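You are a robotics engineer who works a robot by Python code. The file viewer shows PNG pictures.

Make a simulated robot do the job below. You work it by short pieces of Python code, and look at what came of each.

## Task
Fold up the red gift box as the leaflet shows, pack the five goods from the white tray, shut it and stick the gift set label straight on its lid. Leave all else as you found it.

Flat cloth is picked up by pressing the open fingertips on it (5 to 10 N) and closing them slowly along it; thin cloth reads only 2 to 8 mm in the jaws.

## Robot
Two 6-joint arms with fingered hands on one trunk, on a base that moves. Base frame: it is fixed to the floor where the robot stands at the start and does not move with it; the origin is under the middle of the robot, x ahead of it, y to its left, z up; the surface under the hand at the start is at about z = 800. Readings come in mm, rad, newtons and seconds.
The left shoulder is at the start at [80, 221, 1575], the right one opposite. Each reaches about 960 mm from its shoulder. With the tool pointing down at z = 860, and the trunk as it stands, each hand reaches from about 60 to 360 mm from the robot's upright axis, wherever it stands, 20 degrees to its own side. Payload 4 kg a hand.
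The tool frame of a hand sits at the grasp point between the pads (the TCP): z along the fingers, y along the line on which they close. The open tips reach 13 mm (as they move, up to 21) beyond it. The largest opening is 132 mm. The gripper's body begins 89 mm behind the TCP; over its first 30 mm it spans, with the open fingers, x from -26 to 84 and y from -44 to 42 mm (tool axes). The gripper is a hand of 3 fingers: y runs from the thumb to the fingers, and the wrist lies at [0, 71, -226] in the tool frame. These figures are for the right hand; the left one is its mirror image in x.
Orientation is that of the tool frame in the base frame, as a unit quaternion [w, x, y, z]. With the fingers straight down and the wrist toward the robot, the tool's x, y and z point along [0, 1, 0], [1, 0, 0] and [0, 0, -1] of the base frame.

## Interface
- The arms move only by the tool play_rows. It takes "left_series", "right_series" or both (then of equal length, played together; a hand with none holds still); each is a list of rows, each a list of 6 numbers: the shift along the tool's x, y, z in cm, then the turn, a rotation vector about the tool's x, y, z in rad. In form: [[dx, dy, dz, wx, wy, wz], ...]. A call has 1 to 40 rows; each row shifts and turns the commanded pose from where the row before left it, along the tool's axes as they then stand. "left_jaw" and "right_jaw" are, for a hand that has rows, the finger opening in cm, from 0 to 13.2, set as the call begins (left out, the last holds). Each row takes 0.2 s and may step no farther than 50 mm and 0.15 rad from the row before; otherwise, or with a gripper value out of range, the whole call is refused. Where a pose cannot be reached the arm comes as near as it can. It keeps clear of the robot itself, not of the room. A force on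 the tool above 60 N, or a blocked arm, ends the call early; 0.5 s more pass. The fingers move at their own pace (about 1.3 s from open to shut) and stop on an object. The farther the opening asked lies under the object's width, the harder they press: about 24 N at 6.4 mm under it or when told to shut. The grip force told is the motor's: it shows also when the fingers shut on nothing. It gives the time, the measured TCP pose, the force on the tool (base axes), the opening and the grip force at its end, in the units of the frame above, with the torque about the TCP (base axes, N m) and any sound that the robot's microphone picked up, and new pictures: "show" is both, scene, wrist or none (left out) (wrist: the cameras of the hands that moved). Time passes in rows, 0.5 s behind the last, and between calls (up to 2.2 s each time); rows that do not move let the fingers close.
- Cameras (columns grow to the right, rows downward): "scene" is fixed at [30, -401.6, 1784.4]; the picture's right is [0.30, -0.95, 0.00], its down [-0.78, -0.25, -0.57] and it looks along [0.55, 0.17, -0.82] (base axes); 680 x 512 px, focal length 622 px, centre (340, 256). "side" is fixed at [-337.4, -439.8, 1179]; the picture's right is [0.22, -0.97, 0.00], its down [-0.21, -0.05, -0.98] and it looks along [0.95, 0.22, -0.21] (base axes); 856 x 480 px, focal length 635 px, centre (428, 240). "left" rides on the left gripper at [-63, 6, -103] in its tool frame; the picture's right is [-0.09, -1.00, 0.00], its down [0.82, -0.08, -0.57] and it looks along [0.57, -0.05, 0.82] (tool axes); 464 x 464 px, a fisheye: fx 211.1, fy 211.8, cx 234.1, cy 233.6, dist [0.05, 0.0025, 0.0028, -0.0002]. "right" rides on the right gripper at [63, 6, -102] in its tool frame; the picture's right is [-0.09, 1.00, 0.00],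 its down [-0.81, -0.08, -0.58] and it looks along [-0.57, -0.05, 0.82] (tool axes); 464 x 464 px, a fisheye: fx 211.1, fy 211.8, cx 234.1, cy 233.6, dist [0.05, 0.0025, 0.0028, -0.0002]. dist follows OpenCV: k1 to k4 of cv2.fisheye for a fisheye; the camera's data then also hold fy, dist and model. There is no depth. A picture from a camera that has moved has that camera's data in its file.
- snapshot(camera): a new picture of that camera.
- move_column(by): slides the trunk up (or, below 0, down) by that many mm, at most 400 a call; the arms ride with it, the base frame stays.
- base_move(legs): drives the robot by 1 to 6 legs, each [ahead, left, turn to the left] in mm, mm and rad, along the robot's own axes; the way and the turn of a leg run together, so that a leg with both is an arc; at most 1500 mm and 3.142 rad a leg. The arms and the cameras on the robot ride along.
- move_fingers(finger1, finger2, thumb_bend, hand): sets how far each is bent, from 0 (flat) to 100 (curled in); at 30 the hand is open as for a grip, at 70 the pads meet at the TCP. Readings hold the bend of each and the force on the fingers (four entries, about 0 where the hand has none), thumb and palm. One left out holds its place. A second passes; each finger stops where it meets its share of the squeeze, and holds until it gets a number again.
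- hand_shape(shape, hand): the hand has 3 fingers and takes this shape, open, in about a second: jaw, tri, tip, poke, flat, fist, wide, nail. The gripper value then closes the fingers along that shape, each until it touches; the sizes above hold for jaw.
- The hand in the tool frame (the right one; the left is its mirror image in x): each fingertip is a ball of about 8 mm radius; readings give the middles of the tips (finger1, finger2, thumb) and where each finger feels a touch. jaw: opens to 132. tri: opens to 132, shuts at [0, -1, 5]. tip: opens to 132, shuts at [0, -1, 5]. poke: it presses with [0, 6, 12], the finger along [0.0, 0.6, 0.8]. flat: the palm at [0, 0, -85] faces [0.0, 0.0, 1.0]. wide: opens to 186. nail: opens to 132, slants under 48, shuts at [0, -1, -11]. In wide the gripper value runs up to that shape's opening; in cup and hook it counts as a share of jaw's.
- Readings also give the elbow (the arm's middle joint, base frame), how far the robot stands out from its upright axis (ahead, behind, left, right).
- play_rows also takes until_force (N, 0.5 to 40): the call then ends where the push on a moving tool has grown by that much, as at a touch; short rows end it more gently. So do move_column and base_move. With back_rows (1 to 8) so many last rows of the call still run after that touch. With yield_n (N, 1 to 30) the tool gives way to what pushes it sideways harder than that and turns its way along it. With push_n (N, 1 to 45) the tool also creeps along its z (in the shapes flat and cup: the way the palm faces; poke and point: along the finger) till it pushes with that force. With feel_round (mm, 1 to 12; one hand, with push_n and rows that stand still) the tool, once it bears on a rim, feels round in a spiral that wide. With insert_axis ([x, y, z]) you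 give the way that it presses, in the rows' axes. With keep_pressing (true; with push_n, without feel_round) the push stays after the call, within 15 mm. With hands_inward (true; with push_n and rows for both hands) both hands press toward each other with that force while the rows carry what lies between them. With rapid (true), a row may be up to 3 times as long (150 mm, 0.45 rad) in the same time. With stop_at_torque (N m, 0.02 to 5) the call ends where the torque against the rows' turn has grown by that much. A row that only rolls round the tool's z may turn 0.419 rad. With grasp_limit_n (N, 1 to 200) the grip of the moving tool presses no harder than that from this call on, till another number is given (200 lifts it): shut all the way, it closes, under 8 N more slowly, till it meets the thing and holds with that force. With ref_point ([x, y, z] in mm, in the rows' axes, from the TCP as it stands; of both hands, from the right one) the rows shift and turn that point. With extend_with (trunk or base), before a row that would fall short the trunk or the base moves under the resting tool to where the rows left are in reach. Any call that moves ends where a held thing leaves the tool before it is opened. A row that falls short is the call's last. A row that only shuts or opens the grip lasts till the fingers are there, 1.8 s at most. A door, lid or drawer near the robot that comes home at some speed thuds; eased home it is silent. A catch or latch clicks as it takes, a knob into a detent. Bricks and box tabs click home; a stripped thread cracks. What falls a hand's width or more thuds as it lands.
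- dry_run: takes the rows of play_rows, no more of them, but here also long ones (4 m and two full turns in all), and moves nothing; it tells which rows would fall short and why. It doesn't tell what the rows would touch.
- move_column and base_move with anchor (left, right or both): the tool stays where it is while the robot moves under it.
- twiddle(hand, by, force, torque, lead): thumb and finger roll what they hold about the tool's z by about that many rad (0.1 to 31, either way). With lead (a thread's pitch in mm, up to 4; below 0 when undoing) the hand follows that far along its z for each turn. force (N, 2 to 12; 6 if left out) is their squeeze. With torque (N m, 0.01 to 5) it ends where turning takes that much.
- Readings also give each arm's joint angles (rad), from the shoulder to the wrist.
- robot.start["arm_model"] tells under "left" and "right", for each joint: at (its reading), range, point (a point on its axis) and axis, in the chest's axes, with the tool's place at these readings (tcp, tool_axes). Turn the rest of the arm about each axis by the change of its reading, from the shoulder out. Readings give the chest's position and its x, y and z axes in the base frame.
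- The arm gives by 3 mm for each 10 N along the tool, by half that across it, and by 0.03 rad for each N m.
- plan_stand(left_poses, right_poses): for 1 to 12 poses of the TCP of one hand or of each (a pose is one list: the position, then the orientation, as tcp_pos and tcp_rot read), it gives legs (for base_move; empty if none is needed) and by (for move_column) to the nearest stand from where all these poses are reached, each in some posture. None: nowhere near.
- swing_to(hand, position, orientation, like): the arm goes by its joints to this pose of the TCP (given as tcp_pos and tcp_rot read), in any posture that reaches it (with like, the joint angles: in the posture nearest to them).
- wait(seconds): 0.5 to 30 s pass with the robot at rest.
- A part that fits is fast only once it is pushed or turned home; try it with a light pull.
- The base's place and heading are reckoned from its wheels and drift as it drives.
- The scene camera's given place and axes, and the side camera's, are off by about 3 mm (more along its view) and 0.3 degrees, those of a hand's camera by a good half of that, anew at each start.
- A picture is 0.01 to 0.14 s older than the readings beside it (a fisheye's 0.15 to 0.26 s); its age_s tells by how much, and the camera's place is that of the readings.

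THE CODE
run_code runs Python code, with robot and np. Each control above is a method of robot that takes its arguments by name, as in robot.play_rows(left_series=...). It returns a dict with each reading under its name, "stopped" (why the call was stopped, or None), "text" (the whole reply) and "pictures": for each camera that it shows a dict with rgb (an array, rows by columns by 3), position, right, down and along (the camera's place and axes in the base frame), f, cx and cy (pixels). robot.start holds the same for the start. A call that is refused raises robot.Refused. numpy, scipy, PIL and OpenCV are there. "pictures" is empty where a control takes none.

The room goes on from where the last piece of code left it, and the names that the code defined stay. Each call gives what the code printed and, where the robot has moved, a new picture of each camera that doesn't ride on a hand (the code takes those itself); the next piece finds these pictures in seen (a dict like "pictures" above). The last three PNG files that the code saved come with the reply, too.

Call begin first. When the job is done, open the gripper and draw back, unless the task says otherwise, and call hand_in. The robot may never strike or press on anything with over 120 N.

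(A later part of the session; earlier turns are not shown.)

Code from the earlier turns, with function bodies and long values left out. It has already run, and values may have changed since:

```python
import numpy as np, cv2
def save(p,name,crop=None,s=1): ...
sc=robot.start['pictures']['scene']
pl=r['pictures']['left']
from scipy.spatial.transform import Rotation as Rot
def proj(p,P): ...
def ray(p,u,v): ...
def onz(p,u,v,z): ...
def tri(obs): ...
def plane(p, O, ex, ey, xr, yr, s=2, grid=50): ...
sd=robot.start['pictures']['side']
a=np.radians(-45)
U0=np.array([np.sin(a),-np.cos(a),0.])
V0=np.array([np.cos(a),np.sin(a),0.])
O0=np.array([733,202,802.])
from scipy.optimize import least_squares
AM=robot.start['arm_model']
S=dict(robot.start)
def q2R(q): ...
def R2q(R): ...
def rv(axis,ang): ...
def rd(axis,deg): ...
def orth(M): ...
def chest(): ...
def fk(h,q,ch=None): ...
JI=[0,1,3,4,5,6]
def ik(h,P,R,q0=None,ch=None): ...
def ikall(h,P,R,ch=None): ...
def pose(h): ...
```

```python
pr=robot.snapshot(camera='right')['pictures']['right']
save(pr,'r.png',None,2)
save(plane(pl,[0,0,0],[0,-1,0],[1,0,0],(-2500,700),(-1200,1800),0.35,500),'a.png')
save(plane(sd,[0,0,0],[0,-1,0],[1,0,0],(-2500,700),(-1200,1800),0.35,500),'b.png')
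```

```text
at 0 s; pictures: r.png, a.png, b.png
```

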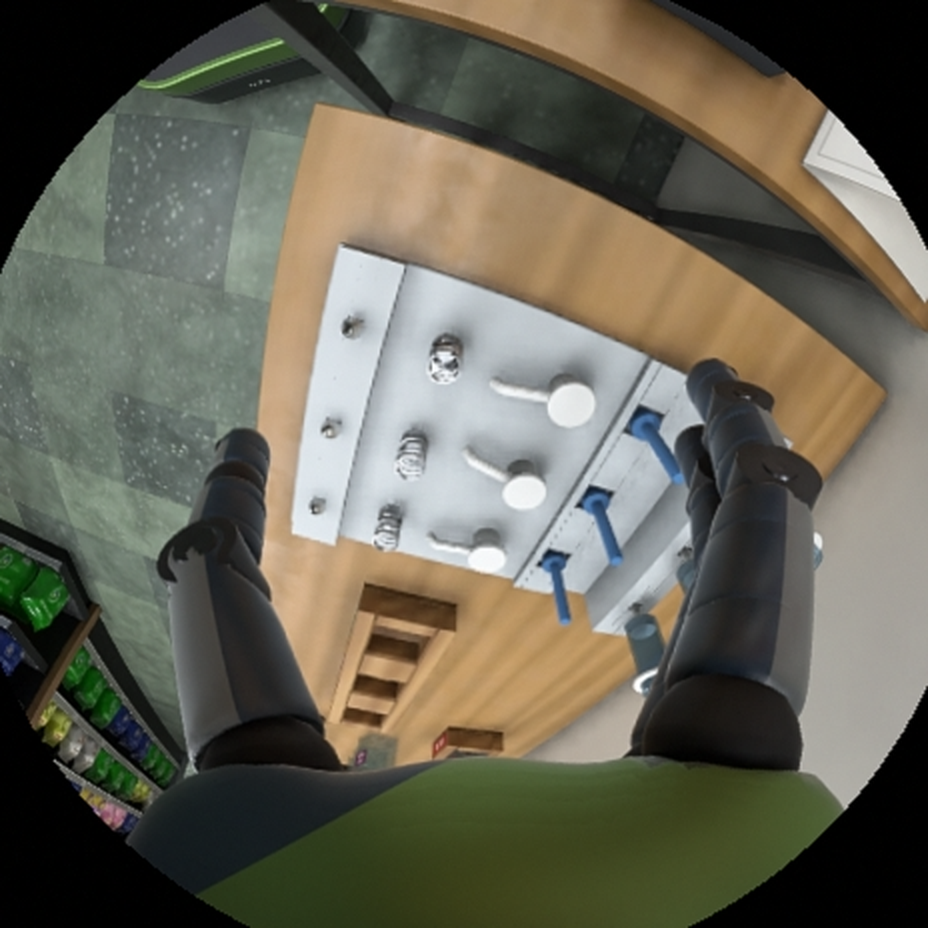

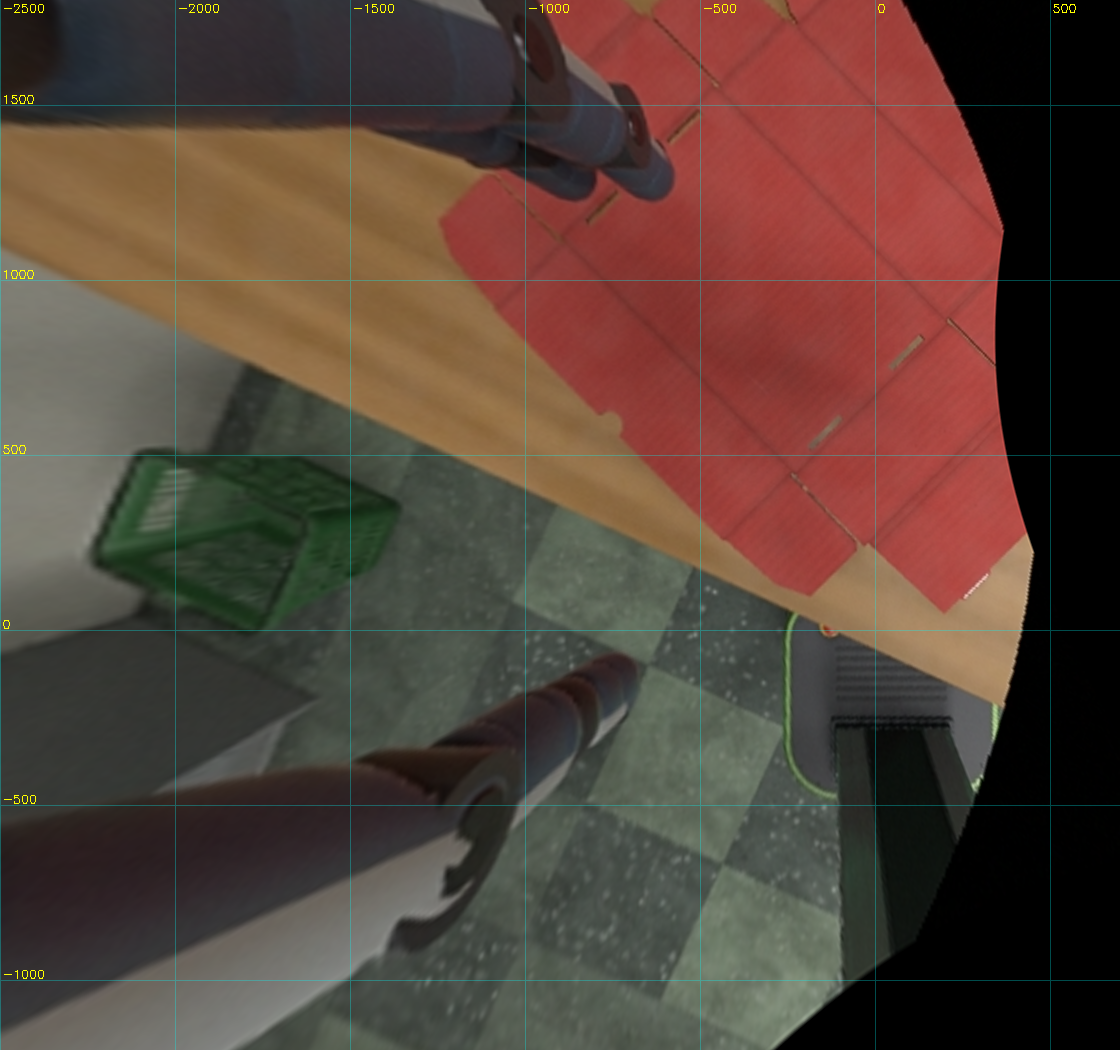

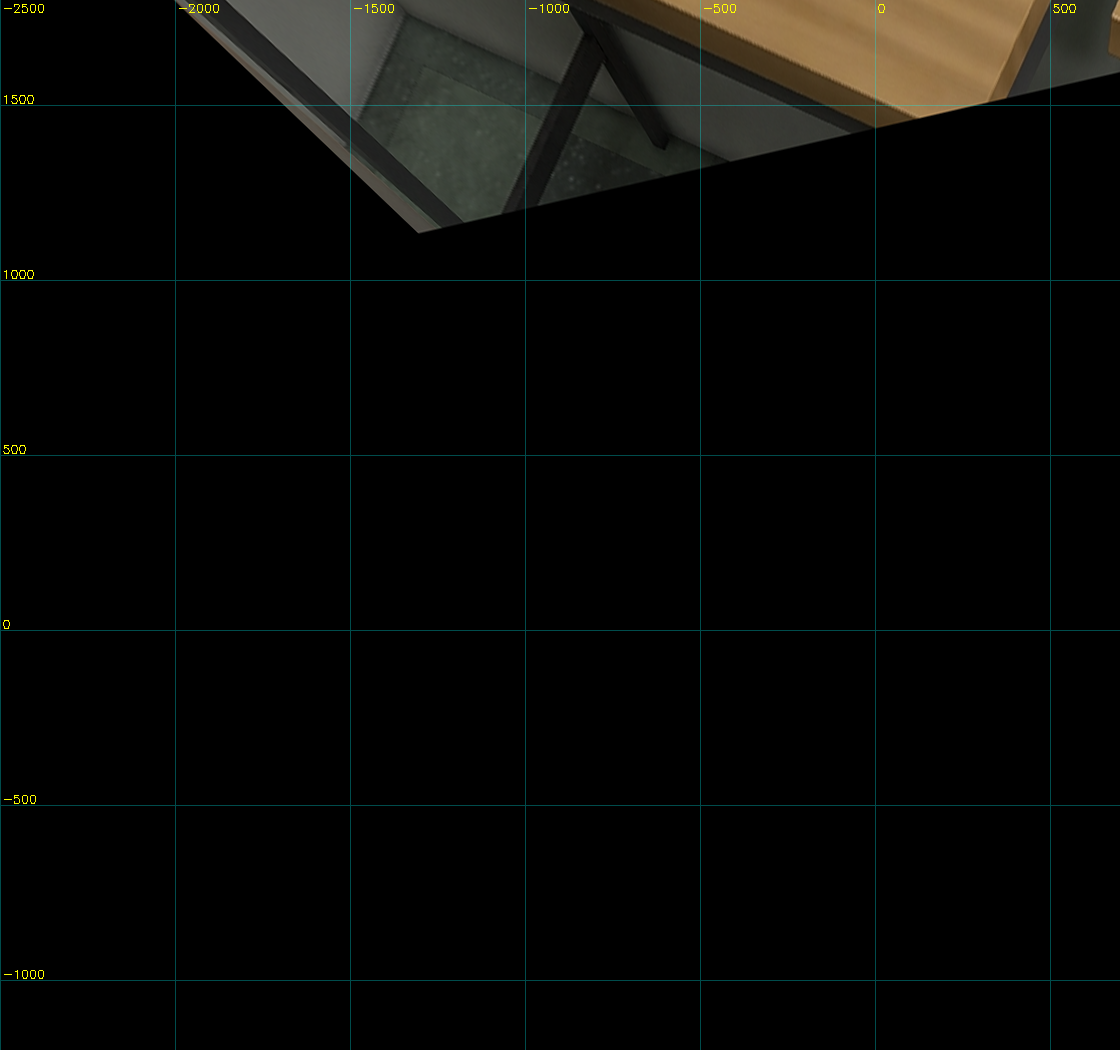

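```python
CMD={h:pose(h) for h in('left','right')}
LOG=[]
def upd(r):
    for k,v in r.items():
        if k!='pictures': S[k]=v
    LOG.append(r['text'])
    return r
def extra(r):
    # lines of the reply that are not plain readings
    keys=('t:','left_','right_','trunk travel','robot x','stands out','chest ')
    return [l for l in r['text'].split('\n') if not l.startswith(keys)]
def sync(h=None):
    for k in ([h] if h else ['left','right']): CMD[k]=pose(k)
def interp(a,b,n):
    w=Rot.from_matrix(a[1].T@b[1]).as_rotvec()
    return [(a[0]+(np.asarray(b[0],float)-a[0])*i/n, a[1]@Rot.from_rotvec(w*i/n).as_matrix()) for i in range(1,n+1)]
def nsteps(a,b,mm,rad):
    return max(1,int(np.ceil(max(np.linalg.norm(np.asarray(b[0])-a[0])/mm, Rot.from_matrix(a[1].T@b[1]).magnitude()/rad))))
def path(h,wps,mm=30,rad=0.12,start=None):
    a=start or CMD[h]; out=[]
    for b in wps:
        b=(np.asarray(b[0],float),a[1] if b[1] is None else b[1])
        out+=interp(a,b,nsteps(a,b,mm,rad)); a=b
    return out
def rows(a,ps):
    out=[]
    for b in ps:
        out.append([float(x) for x in np.r_[a[1].T@(b[0]-a[0])/10,Rot.from_matrix(a[1].T@b[1]).as_rotvec()]]); a=b
    return out
def check(h,ps,q0=None,ch=None,verbose=False):
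    q=np.array(S[h+'_joint angles'] if q0 is None else q0); worst=9; emax=0; jump=0
    for P,R in ps:
        qn,e,mg=ik(h,P,R,q,ch); jump=max(jump,np.abs(qn-q).max()); q=qn; worst=min(worst,mg); emax=max(emax,e)
        if verbose: print(P,q,round(e,1),round(mg,2))
    return dict(err=round(emax,1),margin=round(worst,2),jump=round(jump,2),q=q)
def play(L=None,R=None,lj=None,rj=None,quiet=False,**kw):
    seq={'left':L,'right':R}; seq={h:list(v) for h,v in seq.items() if v}
    n=max(len(v) for v in seq.values())
    for h in seq: seq[h]+=[seq[h][-1]]*(n-len(seq[h]))
    for i in range(0,n,40):
        args=dict(kw)
        for h in seq: args[h+'_series']=rows(CMD[h],seq[h][i:i+40])
        if i==0:
            if lj is not None: args['left_jaw']=lj/10
            if rj is not None: args['right_jaw']=rj/10
        r=upd(robot.play_rows(**args))
        for h in seq: CMD[h]=seq[h][i:i+40][-1]
        ex=extra(r)
        if r['stopped'] or (ex and not quiet): print('  >>',r['stopped'],ex)
        if r['stopped']:
            for h in seq: sync(h)
            break
    return r
def st(h=None):
    for k in ([h] if h else ['left','right']):
        P,R=pose(k)
        print(k,'P',P,'dP',P-CMD[k][0],'dR',round(Rot.from_matrix(R@CMD[k][1].T).magnitude(),3),'F',S[k+'_wrist_force'],'gap',S[k+'_finger_gap'],'ff',S[k+'_finger forces'],'q',np.array(S[k+'_joint angles']))
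def go(h,wps,mm=30,rad=0.12,jaw=None,force=False,**kw):
    ps=path(h,wps,mm,rad); c=check(h,ps)
    if (c['err']>3 or c['jump']>0.8) and not force: raise RuntimeError(('bad path',c))
    return play(**{('L' if h=='left' else 'R'):ps,('lj' if h=='left' else 'rj'):jaw},**kw)
def snap(c): return robot.snapshot(camera=c)['pictures'][c]
def Rdown(yaw):
    # fingers down, tool y along heading yaw (deg)
    return rd([0,0,1],yaw)@np.array([[0,1,0],[1,0,0],[0,0,-1.]])
def RZY(z,y):
    z=np.asarray(z,float);z=z/np.linalg.norm(z);y=np.asarray(y,float);y=y-z*(y@z);y/=np.linalg.norm(y)
    return np.stack([np.cross(y,z),y,z],1)
# leaflet corners
for (a,b) in [((357,196),(432,298)),((417,57),(476,161)),((625,180),(686,175))]:
    print(tri([(sc,*a),(sd,*b)]))
```

```text
(array([ 842.17, -179.62,  800.05]), [array([-1.3, -0.1]), array([1.3, 0.1])])
(array([ 979.73, -244.86, 1060.41]), [array([-2.7, -0.3]), array([2.4, 0.1])])
(array([ 781.85, -624.27, 1062.64]), [array([-2.3, -0.5]), array([ 2.2, -0.2])])
at 0 s; pictures: none, as the robot has not moved
```

```python
CAMP={'left':np.array([-63,6,-103.]),'right':np.array([63,6,-102.])}
CAMR={'left':orth(np.array([[-0.09,-1,0],[0.82,-0.08,-0.57],[0.57,-0.05,0.82]]).T),'right':orth(np.array([[-0.09,1,0],[-0.81,-0.08,-0.58],[-0.57,-0.05,0.82]]).T)}
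def campose(h,C,along,down):
    z=np.asarray(along,float);z=z/np.linalg.norm(z);y=np.asarray(down,float);y=y-z*(y@z);y/=np.linalg.norm(y)
    R=np.stack([np.cross(y,z),y,z],1)@CAMR[h].T
    return np.asarray(C,float)-R@CAMP[h],R
LO=np.array([842.,-179.6,800]); Lx=np.array([781.85-979.73,-624.27+244.86,0]);Lx/=np.linalg.norm(Lx)
Lu=np.array([979.73,-244.86,1060.4])-LO; Lu-=Lx*(Lu@Lx); Lu/=np.linalg.norm(Lu); Ln=np.cross(Lx,Lu)
print(Lx,Lu,Ln)
for a,b in [(130,190),(300,190),(300,90)]:
    X=LO+a*Lx+b*Lu
    P,R=campose('right',X+190*Ln,-Ln,-Lu)
    print(P,R[:,2],R[:,1]); print(ikall('right',P,R))
```

```text
[-0.46 -0.89  0.  ] [ 0.45 -0.23  0.86] [-0.77  0.4   0.5 ]
[ 816.59 -312.48 1005.53] [ 0.88 -0.46  0.08] [-0.47 -0.88  0.09]
[]
[ 737.97 -463.21 1005.53] [ 0.88 -0.46  0.08] [-0.47 -0.88  0.09]
[]
[ 693.21 -439.86  919.21] [ 0.88 -0.46  0.08] [-0.47 -0.88  0.09]
[]
at 0 s; pictures: none, as the robot has not moved
```

```python
pr_=path('right',[([425,-660,1010],Rdown(0)),([430,-600,1080],Rdown(-40)),([450,-450,1200],Rdown(-120))]); print(check('right',pr_,verbose=True))
pl_=path('left',[([628,208,990],Rdown(40)),([560,260,1200],Rdown(120))]); print(check('left',pl_,verbose=True))
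```

```text
[ 419.45 -658.3   989.45] [ 0.82  0.7   0.    0.7  -0.51 -1.88 -0.85] 0.0 0.13
[ 425. -660. 1010.] [ 0.81  0.7   0.    0.76 -0.52 -1.93 -0.88] 0.0 0.07
[ 425.83 -650.   1021.67] [ 0.81  0.7   0.    0.78 -0.47 -2.01 -0.79] 4.9 0.0
[ 426.67 -640.   1033.33] [ 0.81  0.82  0.    0.56 -0.4  -2.01 -0.65] 21.6 0.0
[ 427.5 -630.  1045. ] [ 0.81  0.95  0.    0.32 -0.32 -2.01 -0.49] 31.0 0.0
[ 428.33 -620.   1056.67] [ 0.81  1.1   0.    0.03 -0.23 -1.93 -0.33] 35.0 0.0
[ 429.17 -610.   1068.33] [ 0.81  1.11  0.    0.03 -0.15 -1.99 -0.23] 40.8 0.0
[ 430. -600. 1080.] [ 0.81  1.12  0.    0.03 -0.08 -2.01 -0.12] 47.7 0.0
[ 431.67 -587.5  1090.  ] [ 0.81  1.12  0.    0.03  0.01 -2.01  0.01] 57.4 0.0
[ 433.33 -575.   1100.  ] [ 0.8   1.13  0.    0.03  0.09 -2.01  0.15] 67.8 0.0
[ 435.  -562.5 1110. ] [ 0.79  1.13  0.    0.03  0.18 -2.01  0.29] 78.0 0.0
[ 436.67 -550.   1120.  ] [ 0.78  1.14  0.    0.03  0.26 -2.01  0.44] 87.6 0.0
[ 438.33 -537.5  1130.  ] [ 0.77  1.15  0.    0.03  0.34 -2.01  0.59] 96.7 0.0
[ 440. -525. 1140.] [ 0.76  1.16  0.    0.03  0.42 -2.01  0.73] 105.3 0.0
[ 441.67 -512.5  1150.  ] [ 0.76  1.16  0.    0.03  0.49 -2.01  0.87] 113.8 0.0
[ 443.33 -500.   1160.  ] [ 0.75  1.18  0.    0.03  0.55 -2.01  1.  ] 122.6 0.0
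[ 445.  -487.5 1170. ] [ 0.74  1.19  0.    0.03  0.61 -2.01  1.12] 131.8 0.0
[ 446.67 -475.   1180.  ] [ 0.73  1.2   0.    0.03  0.66 -2.01  1.24] 141.5 0.0
[ 448.33 -462.5  1190.  ] [ 0.72  1.21  0.    0.03  0.7  -2.01  1.35] 152.0 0.0
[ 450. -450. 1200.] [ 0.71  1.22  0.    0.03  0.73 -2.01  1.46] 163.2 0.0
{'err': np.float64(163.2), 'margin': np.float64(0.0), 'jump': np.float64(0.28), 'q': array([ 0.71,  1.22,  0.  ,  0.03,  0.73, -2.01,  1.46])}
[628.08 207.83 985.17] [-0.01  0.86  0.    0.37  0.08 -1.93  0.13] 0.0 0.08
[628.07 207.87 986.13] [ 0.01  0.84  0.    0.42  0.15 -1.94  0.23] 0.0 0.06
[628.05 207.9  987.1 ] [ 0.02  0.81  0.    0.48  0.23 -1.95  0.34] 0.0 0.05
[628.03 207.93 988.07] [ 0.03  0.78  0.    0.54  0.3  -1.96  0.46] 0.0 0.05
[628.02 207.97 989.03] [ 0.04  0.75  0.    0.6   0.36 -1.95  0.57] 0.0 0.05
[628. 208. 990.] [ 0.05  0.72  0.    0.66  0.43 -1.94  0.68] 0.0 0.07
[ 622.33  212.33 1007.5 ] [ 0.07  0.64  0.    0.85  0.5  -2.    0.83] 0.0 0.01
[ 616.67  216.67 1025.  ] [ 0.09  0.59  0.    0.98  0.56 -2.01  0.98] 4.4 0.0
[ 611.   221.  1042.5] [ 0.11  0.54  0.    1.12  0.62 -2.01  1.12] 7.4 0.0
[ 605.33  225.33 1060.  ] [ 0.12  0.5   0.    1.24  0.67 -2.01  1.26] 7.5 0.0
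[ 599.67  229.67 1077.5 ] [ 0.14  0.47  0.    1.34  0.71 -2.01  1.4 ] 5.5 0.0
[ 594.  234. 1095.] [ 0.16  0.44  0.    1.44  0.74 -2.01  1.53] 2.2 0.0
[ 588.33  238.33 1112.5 ] [ 0.17  0.42  0.    1.52  0.76 -2.    1.65] 0.0 0.01
[ 582.67  242.67 1130.  ] [ 0.18  0.4   0.    1.61  0.77 -1.98  1.78] 0.0 0.03
[ 577.   247.  1147.5] [ 0.19  0.39  0.    1.69  0.77 -1.96  1.9 ] 0.0 0.05
[ 571.33  251.33 1165.  ] [ 0.21  0.37  0.    1.76  0.76 -1.94  2.01] 0.0 0.06
[ 565.67  255.67 1182.5 ] [ 0.21  0.37  0.    1.83  0.74 -1.93  2.13] 0.0 0.08
[ 560.  260. 1200.] [ 0.22  0.36  0.    1.9   0.71 -1.92  2.24] 0.0 0.09
{'err': np.float64(7.5), 'margin': np.float64(0.0), 'jump': np.float64(0.19), 'q': array([ 0.22,  0.36,  0.  ,  1.9 ,  0.71, -1.92,  2.24])}
at 0 s; pictures: none, as the robot has not moved
```

```python
def jpath(h,qs,mm=35,rad=0.13):
    q0=ik(h,*CMD[h])[0]; out=[]; prev=CMD[h]
    for q1 in qs:
        q1=np.array(q1,float); n=1
        while True:
            ps=[fk(h,q0+(q1-q0)*i/n)[:2] for i in range(n+1)]
            if all(nsteps(a,b,mm,rad)==1 for a,b in zip(ps,ps[1:])): break
            n+=1
        out+=ps[1:]; q0=q1
    return out
pr_=path('right',[([414,-650,1090],rd([-0.73,-0.68,0],25)@Rdown(0)),([440,-520,1200],rd([-0.6,-0.8,0],50)@Rdown(0))]); c=check('right',pr_); print(c)
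pl_=path('left',[([628,208,1090],rd([0,-1,0],25)@Rdown(0)),([600,230,1200],rd([0,-1,0],50)@Rdown(0))]); print(check('left',pl_))
print(ikall('right',np.array([520,-400,1200.]),Rdown(-140)))
print(ikall('left',np.array([560,260,1200.]),Rdown(130)))
```

```text
{'err': np.float64(0.0), 'margin': np.float64(0.02), 'jump': np.float64(0.25), 'q': array([ 0.58,  0.02,  0.  ,  2.24, -0.45, -1.96, -0.64])}
{'err': np.float64(36.8), 'margin': np.float64(0.0), 'jump': np.float64(0.48), 'q': array([ 0.02,  0.14,  0.  ,  2.08,  0.  , -2.01, -0.02])}
[(array([ 0.53,  0.34,  0.  ,  1.93, -2.45,  1.9 , -0.86]), np.float64(6.47801519532589e-12), np.float64(0.10380362776929286)), (array([ 0.53,  0.34,  0.  ,  1.93,  0.69, -1.9 ,  2.28]), np.float64(1.7101965299414642e-11), np.float64(0.10370816845496966))]
[(array([ 0.21,  0.34,  0.  ,  1.94, -2.51,  1.84, -0.78]), np.float64(4.578301486176422e-13), np.float64(0.16731507886738894)), (array([ 0.21,  0.34,  0.  ,  1.94,  0.63, -1.84,  2.37]), np.float64(1.2233493875667412e-12), np.float64(0.16720638446393776))]
at 0 s; pictures: none, as the robot has not moved
```

```python
for a,b in [(130,200),(300,200),(300,100)]:
  X=LO+a*Lx+b*Lu
  for roll in (-135,-90,-45,45,90,135,180):
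    P,R=campose('right',X+210*Ln,-Ln,rd(Ln,roll)@(-Lu))
    s=ikall('right',P,R)
    print(a,b,roll,P,R[:,2],[(o[0],round(o[2],2)) for o in s][:2])
```

```text
130 200 -135 [ 797.85 -309.17 1014.12] [ 0.25 -0.59 -0.76] []
130 200 -90 [ 799.32 -311.93 1018.54] [ 0.36 -0.84 -0.41] []
130 200 -45 [ 802.6  -310.96 1022.74] [ 0.62 -0.78 -0.06] []
130 200 45 [ 806.95 -301.96 1022.21] [ 1.   -0.06 -0.06] [(array([ 0.23,  0.57,  0.  ,  0.52,  1.36, -0.65, -0.74]), np.float64(0.48)), (array([ 0.23,  0.57,  0.  ,  0.51, -1.78,  0.65,  2.4 ]), np.float64(0.48))]
130 200 90 [ 805.47 -299.2  1017.79] [ 0.89  0.19 -0.41] [(array([ 0.23,  0.62,  0.  ,  0.72,  0.39, -1.01, -0.44]), np.float64(0.68)), (array([ 0.23,  0.62,  0.  ,  0.72, -2.75,  1.01,  2.7 ]), np.float64(0.11))]
130 200 135 [ 802.19 -300.17 1013.59] [ 0.63  0.13 -0.77] [(array([ 0.11,  0.86,  0.  ,  0.42, -0.26, -1.17, -0.55]), np.float64(0.39))]
130 200 180 [ 799.04 -304.3  1012.07] [ 0.37 -0.19 -0.91] []
300 200 -135 [ 719.23 -459.9  1014.12] [ 0.25 -0.59 -0.76] []
300 200 -90 [ 720.71 -462.66 1018.54] [ 0.36 -0.84 -0.41] []
300 200 -45 [ 723.99 -461.69 1022.74] [ 0.62 -0.78 -0.06] []
300 200 45 [ 728.33 -452.69 1022.21] [ 1.   -0.06 -0.06] [(array([ 0.57,  0.48,  0.  ,  0.66,  1.23, -0.95, -0.77]), np.float64(0.63)), (array([ 0.57,  0.48,  0.  ,  0.66, -1.91,  0.95,  2.37]), np.float64(0.63))]
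300 200 90 [ 726.86 -449.93 1017.79] [ 0.89  0.19 -0.41] [(array([ 0.53,  0.54,  0.  ,  0.85,  0.45, -1.18, -0.72]), np.float64(0.82)), (array([ 0.53,  0.54,  0.  ,  0.85, -2.69,  1.18,  2.42]), np.float64(0.17))]
300 200 135 [ 723.58 -450.9  1013.59] [ 0.63  0.13 -0.77] [(array([ 0.38,  0.62,  0.  ,  0.87, -0.2 , -1.31, -0.88]), np.float64(0.7))]
300 200 180 [ 720.42 -455.03 1012.07] [ 0.37 -0.19 -0.91] [(array([ 0.21,  0.69,  0.  ,  0.7 , -0.85, -1.27, -1.02]), np.float64(0.67)), (array([0.21, 0.69, 0.  , 0.7 , 2.29, 1.27, 2.12]), np.float64(0.57))]
300 100 -135 [ 674.47 -436.55  927.8 ] [ 0.25 -0.59 -0.76] []
300 100 -90 [ 675.95 -439.31  932.21] [ 0.36 -0.84 -0.41] []
300 100 -45 [ 679.22 -438.34  936.42] [ 0.62 -0.78 -0.06] []
300 100 45 [ 683.57 -429.35  935.89] [ 1.   -0.06 -0.06] []
300 100 90 [ 682.09 -426.59  931.47] [ 0.89  0.19 -0.41] [(array([ 0.54,  0.48,  0.  ,  0.68,  0.51, -0.98, -0.85]), np.float64(0.65)), (array([ 0.54,  0.48,  0.  ,  0.68, -2.63,  0.98,  2.29]), np.float64(0.23))]
300 100 135 [ 678.82 -427.55  927.27] [ 0.63  0.13 -0.77] [(array([ 0.38,  0.51,  0.  ,  0.79, -0.22, -1.13, -0.83]), np.float64(0.76))]
300 100 180 [ 675.66 -431.68  925.75] [ 0.37 -0.19 -0.91] [(array([ 0.19,  0.61,  0.  ,  0.58, -0.91, -1.15, -0.83]), np.float64(0.54)), (array([0.19, 0.62, 0.  , 0.57, 2.23, 1.15, 2.31]), np.float64(0.54))]
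at 0 s; pictures: none, as the robot has not moved
```

```python
def lpose(a,b,d=210,roll=90): return campose('right',LO+a*Lx+b*Lu+d*Ln,-Ln,rd(Ln,roll)@(-Lu))
P,R=lpose(300,190)
go('right',[([414,-650,1090],rd([-0.73,-0.68,0],25)@Rdown(0)),([600,-480,1100],R),(P,R)]); st('right')
p1=snap('right')
go('right',[lpose(130,190)]); st('right')
p2=snap('right')
save(plane(p1,LO,Lx,Lu,(170,440),(60,300),4.5,0),'a.png')
save(plane(p2,LO,Lx,Lu,(-10,260),(60,300),4.5,0),'b.png')
save(p1,'c.png',None,2)
```

```text
>> None ["right joints allow a turn about the tool's z of: [0.873, -1.745]"]
right P [ 721.2 -447.  1011.6] dP [-1.18  0.6   2.44] dR 0.006 F [0.2, 0.2, 0.9] gap 132.3 ff [0.0, 0.1, 0.0, 0.0, 0.1, 0.0] q [ 0.54  0.5   0.    0.91  0.45 -1.2  -0.72]
  >> None ["right joints allow a turn about the tool's z of: [0.873, -2.443]"]
right P [ 799.3 -295.2 1011.1] dP [-1.69  1.67  1.94] dR 0.004 F [0.4, 0.6, 0.0] gap 132.3 ff [0.0, 0.0, 0.0, 0.0, 0.0, 0.0] q [ 0.23  0.56  0.    0.8   0.38 -1.03 -0.44]
at 8 s; pictures: scene, side, a.png, b.png, c.png
```

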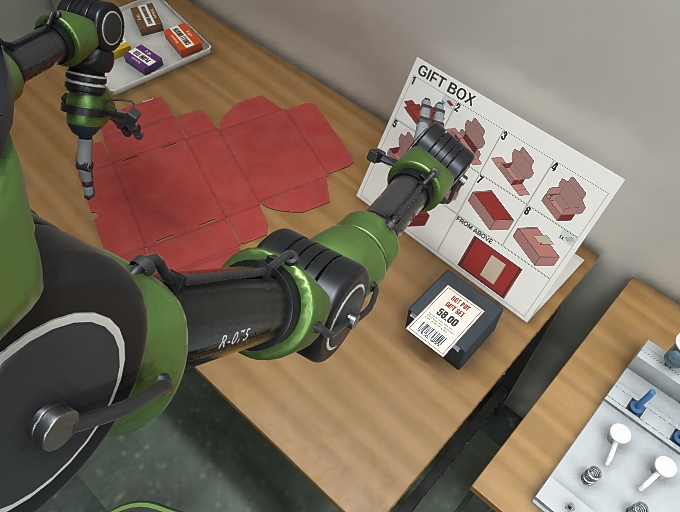

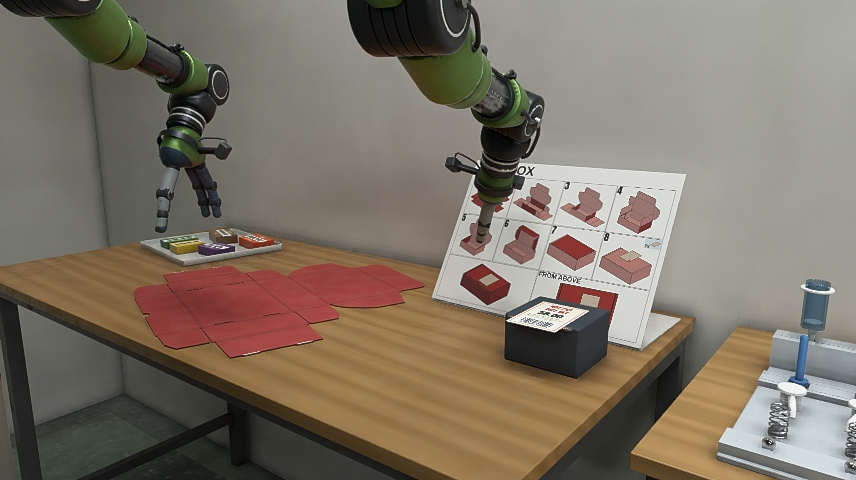

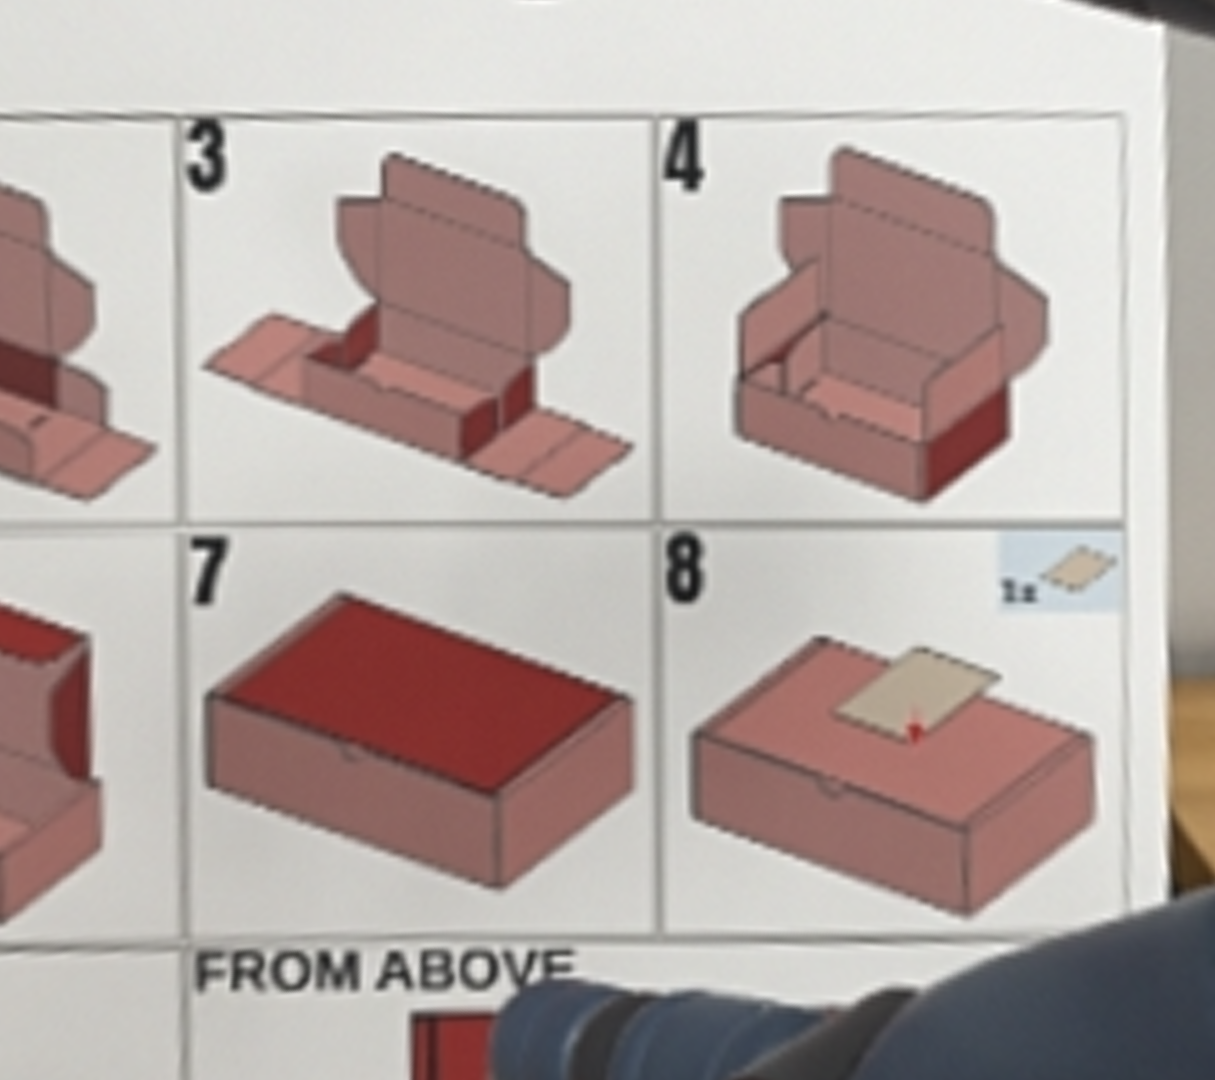

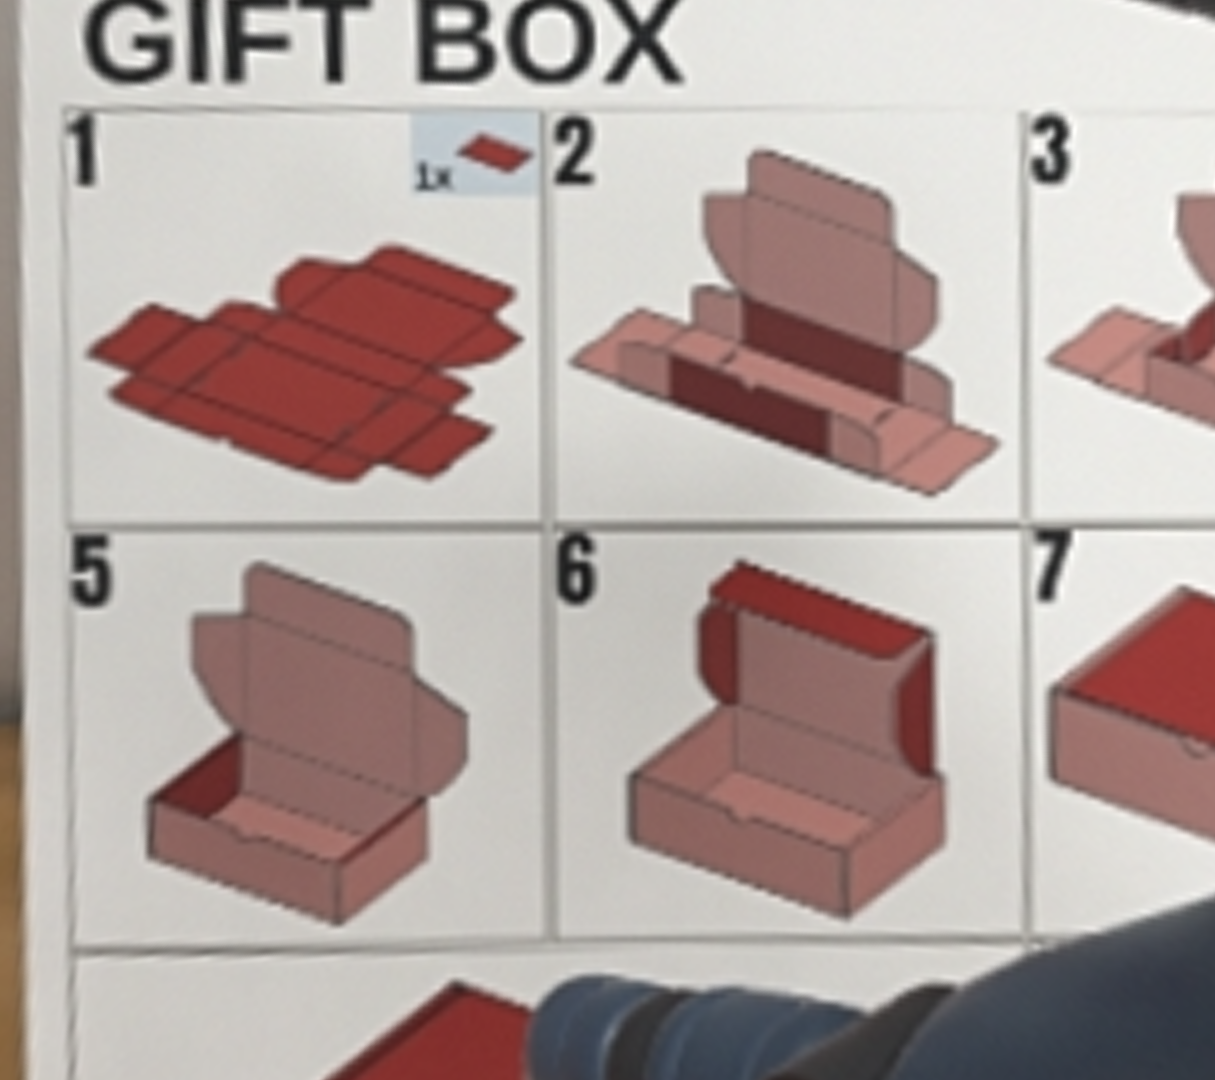

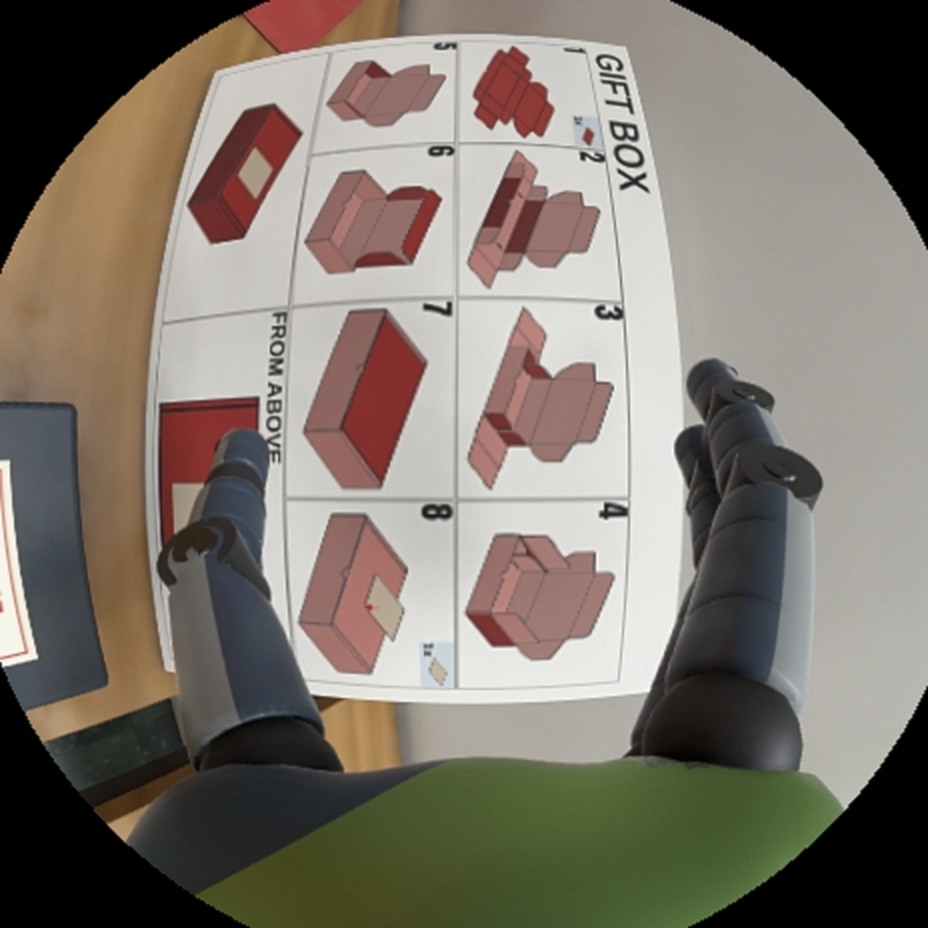

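```python
save(plane(seen['scene'],LO,Lx,Lu,(180,420),(-10,110),5,0),'a.png')
save(seen['scene'],'b.png',(390,255,520,385),8)
save(seen['side'],'c.png',(490,280,630,390),8)
```

```text
at 8 s; pictures: a.png, b.png, c.png
```

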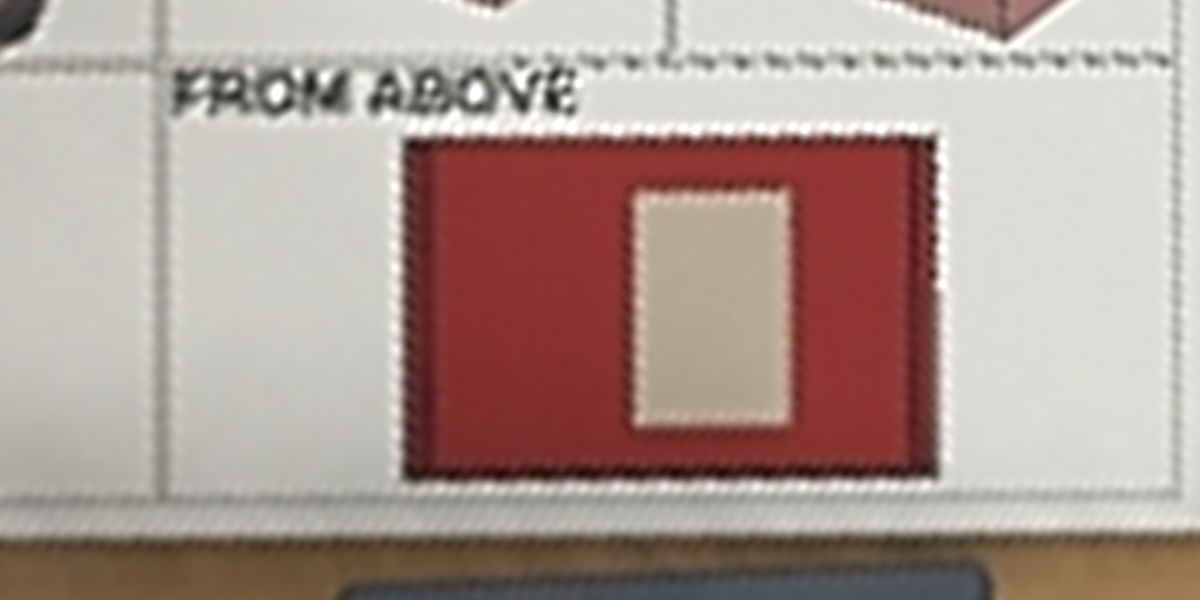

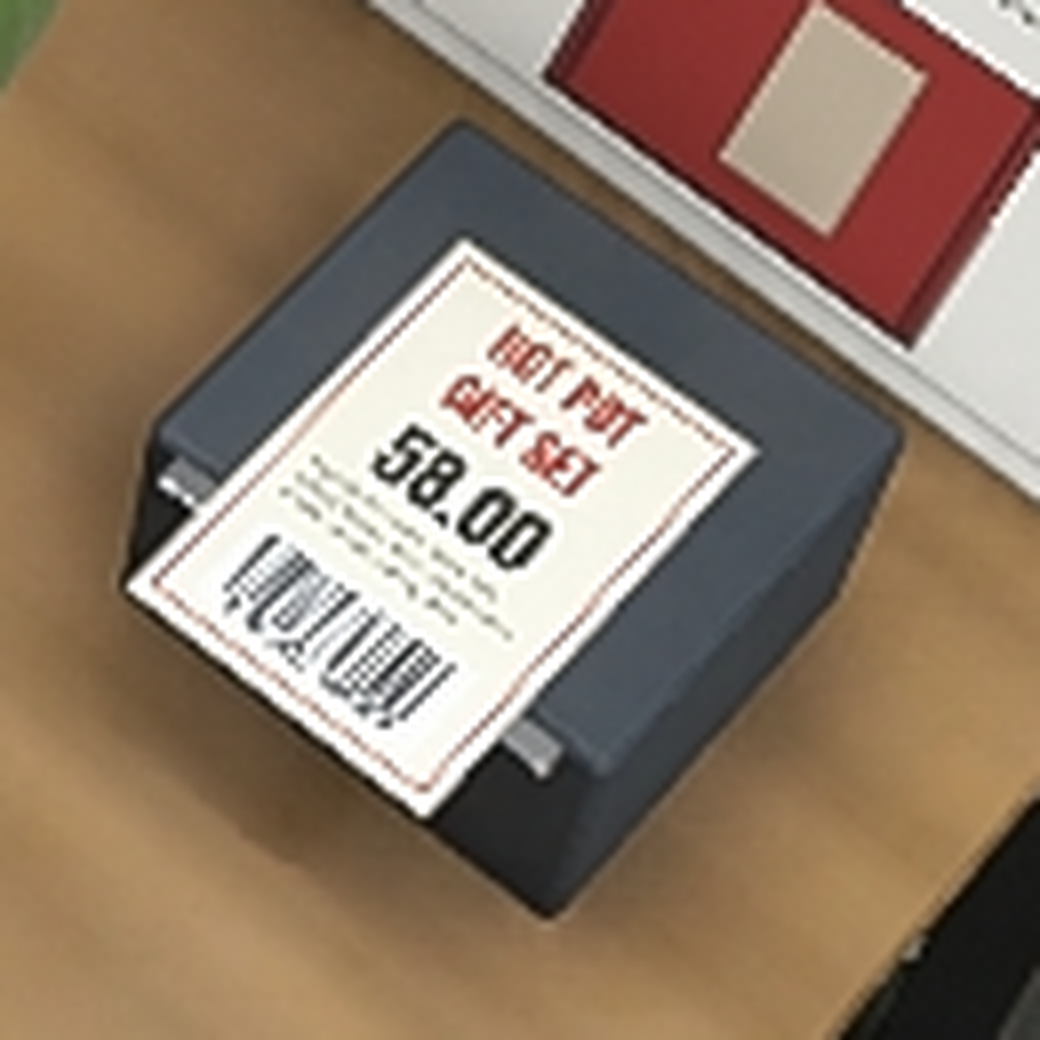

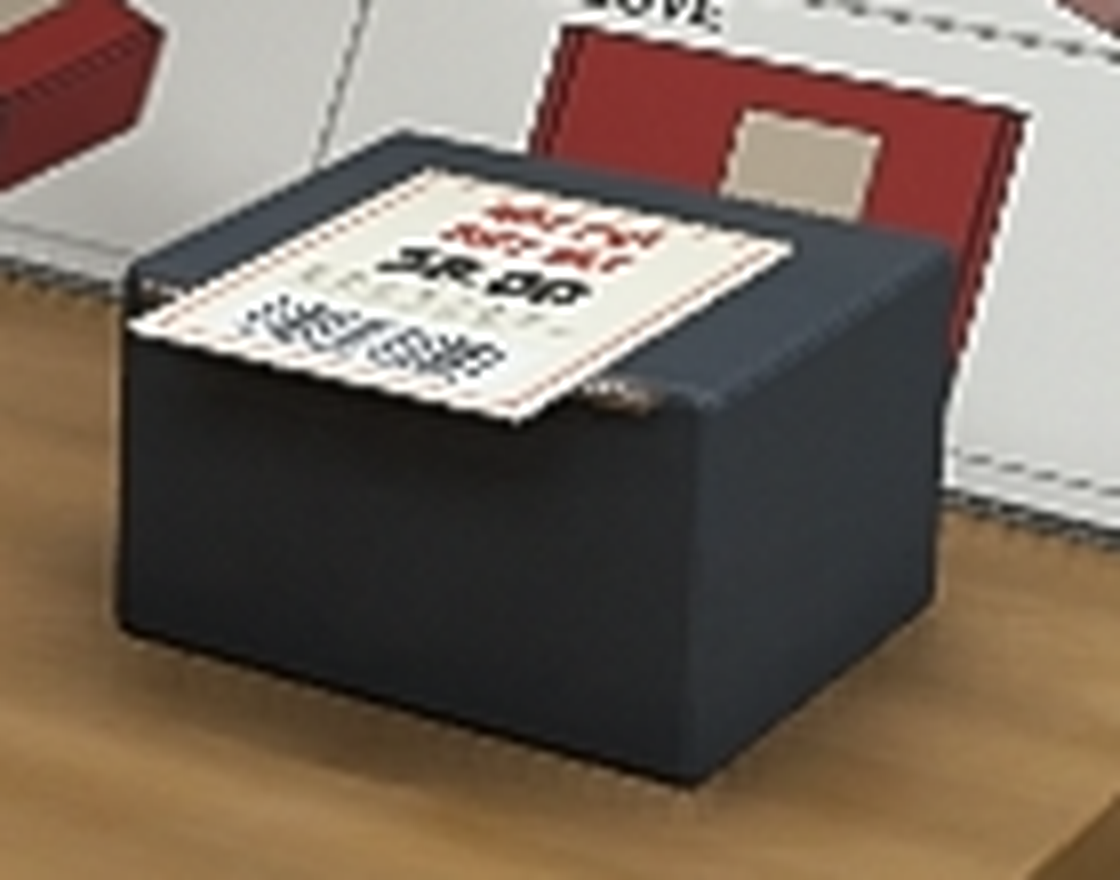

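```python
_extra=extra
def extra(r): return [l for l in _extra(r) if 'joints allow a turn' not in l]
P=np.array([150,-470,980.]);R=Rdown(-77)
print(ikall('right',P,R))
wp=[([650,-330,1030],CMD['right'][1]),([400,-420,1020],rd([0,-1,0],40)@Rdown(-40)),(P,R)]
print(check('right',path('right',wp)))
```

```text
[]
{'err': np.float64(68.1), 'margin': np.float64(0.0), 'jump': np.float64(0.15), 'q': array([ 1.3 , -0.35,  0.  ,  1.96,  0.03, -2.01,  0.05])}
at 8 s; pictures: none, as the robot has not moved
```

```python
P=np.array([170,-480,960.]);R=Rdown(103)
print(ikall('right',P,R))
wp=[([650,-330,1030],CMD['right'][1]),([400,-420,1020],rd([0,-1,0],40)@Rdown(50)),(P,R)]
print(check('right',path('right',wp)))
```

```text
[(array([ 1.21, -0.47,  0.  ,  2.04, -0.11, -0.88, -2.96]), np.float64(2.0916266984343613e-13), np.float64(0.04043493832849654))]
{'err': np.float64(0.0), 'margin': np.float64(0.04), 'jump': np.float64(0.19), 'q': array([ 1.21, -0.47,  0.  ,  2.04, -0.11, -0.88, -2.96])}
at 8 s; pictures: none, as the robot has not moved
```

```python
wp[-1]=(P,Rdown(100))
go('right',wp); st('right')
def hold(h,n=1): return [CMD[h]]*n
def jaw(h,mm,**kw): return play(**{('L' if h=='left' else 'R'):hold(h,1),('lj' if h=='left' else 'rj'):mm},**kw)
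def shape(h,s):
    r=upd(robot.hand_shape(shape=s,hand=h)); 
    if extra(r) or r['stopped']: print(r['stopped'],extra(r))
    return r
def fingers(h,f1=None,f2=None,t=None):
    kw={k:v for k,v in dict(finger1=f1,finger2=f2,thumb_bend=t).items() if v is not None}
    r=upd(robot.move_fingers(hand=h,**kw))
    if extra(r) or r['stopped']: print(r['stopped'],extra(r))
    return r
tiles=[];tiles2=[]
def tile(name):
    p=snap('side'); P,R=pose('right')
    im=plane(p,P,-R[:,1],-R[:,2],(-130,130),(-40,180),1.5,50)
    cv2.putText(im,name,(100,40),0,0.7,(255,255,255),2); tiles.append(im)
    tiles2.append(snap('right')['rgb'])
    print(name,S['right_fingertips'],S['right_bend'],S['right_finger_gap'])
tile('jaw132'); jaw('right',60); tile('jaw60'); jaw('right',0); tile('jaw0')
shape('right','nail'); jaw('right',48); tile('nail48'); jaw('right',25); tile('nail25'); jaw('right',0); tile('nail0')
shape('right','poke'); tile('poke'); shape('right','flat'); tile('flat'); shape('right','wide'); tile('wide')
def grid(ts,n): 
    ts=list(ts)
    while len(ts)%n: ts.append(np.zeros_like(ts[0]))
    return np.vstack([np.hstack(ts[i:i+n]) for i in range(0,len(ts),n)])
save(grid(tiles,3),'a.png'); save(grid(tiles2,3),'b.png')
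```

```text
right P [ 170.3 -476.1  961.8] dP [0.3 3.9 1.8] dR 0.004 F [0.2, 0.0, 0.3] gap 132.3 ff [0.1, 0.0, 0.0, 0.1, 0.0, 0.0] q [ 1.19 -0.49  0.    2.06 -0.17 -0.88 -2.87]
jaw132 [[12.3, 73.5, 4.9], [-12.5, 74.3, 4.4], [-0.3, -75.1, 4.1]] [30.0, 30.0, 30.0] 132.3
jaw60 [[12.1, 38.1, 4.9], [-12.2, 38.3, 5.1], [-1.0, -39.4, 3.6]] [52.0, 52.0, 52.0] 59.7
jaw0 [[11.4, 3.6, 3.6], [-11.6, 2.6, 4.1], [-0.2, 0.3, 1.0]] [72.0, 72.0, 72.0] 0.3
nail48 [[12.0, 32.4, -11.4], [-11.3, 32.3, -11.0], [0.4, -31.9, -12.1]] [59.0, 59.0, 48.0] 47.5
nail25 [[12.1, 18.4, -12.4], [-12.3, 18.1, -11.6], [0.2, -18.6, -15.1]] [70.0, 70.0, 48.0] 24.7
nail0 [[11.6, 1.4, -12.5], [-13.0, 2.1, -12.7], [0.2, -2.1, -15.5]] [78.0, 78.0, 62.0] 0.0
poke [[12.5, 13.2, -20.8], [-12.0, 14.2, -19.6], [0.2, 25.5, -11.7]] [75.0, 74.0, 71.0] 0.0
flat [[12.0, 11.3, 13.9], [-12.0, 10.5, 13.4], [0.7, 19.4, 3.2]] [64.0, 64.0, 2.0] 126.3
wide [[11.8, 95.2, -6.8], [-11.0, 95.3, -6.9], [0.5, -94.4, -8.0]] [10.0, 9.0, 14.0] 184.7
at 28 s; pictures: scene, side, a.png, b.png
```

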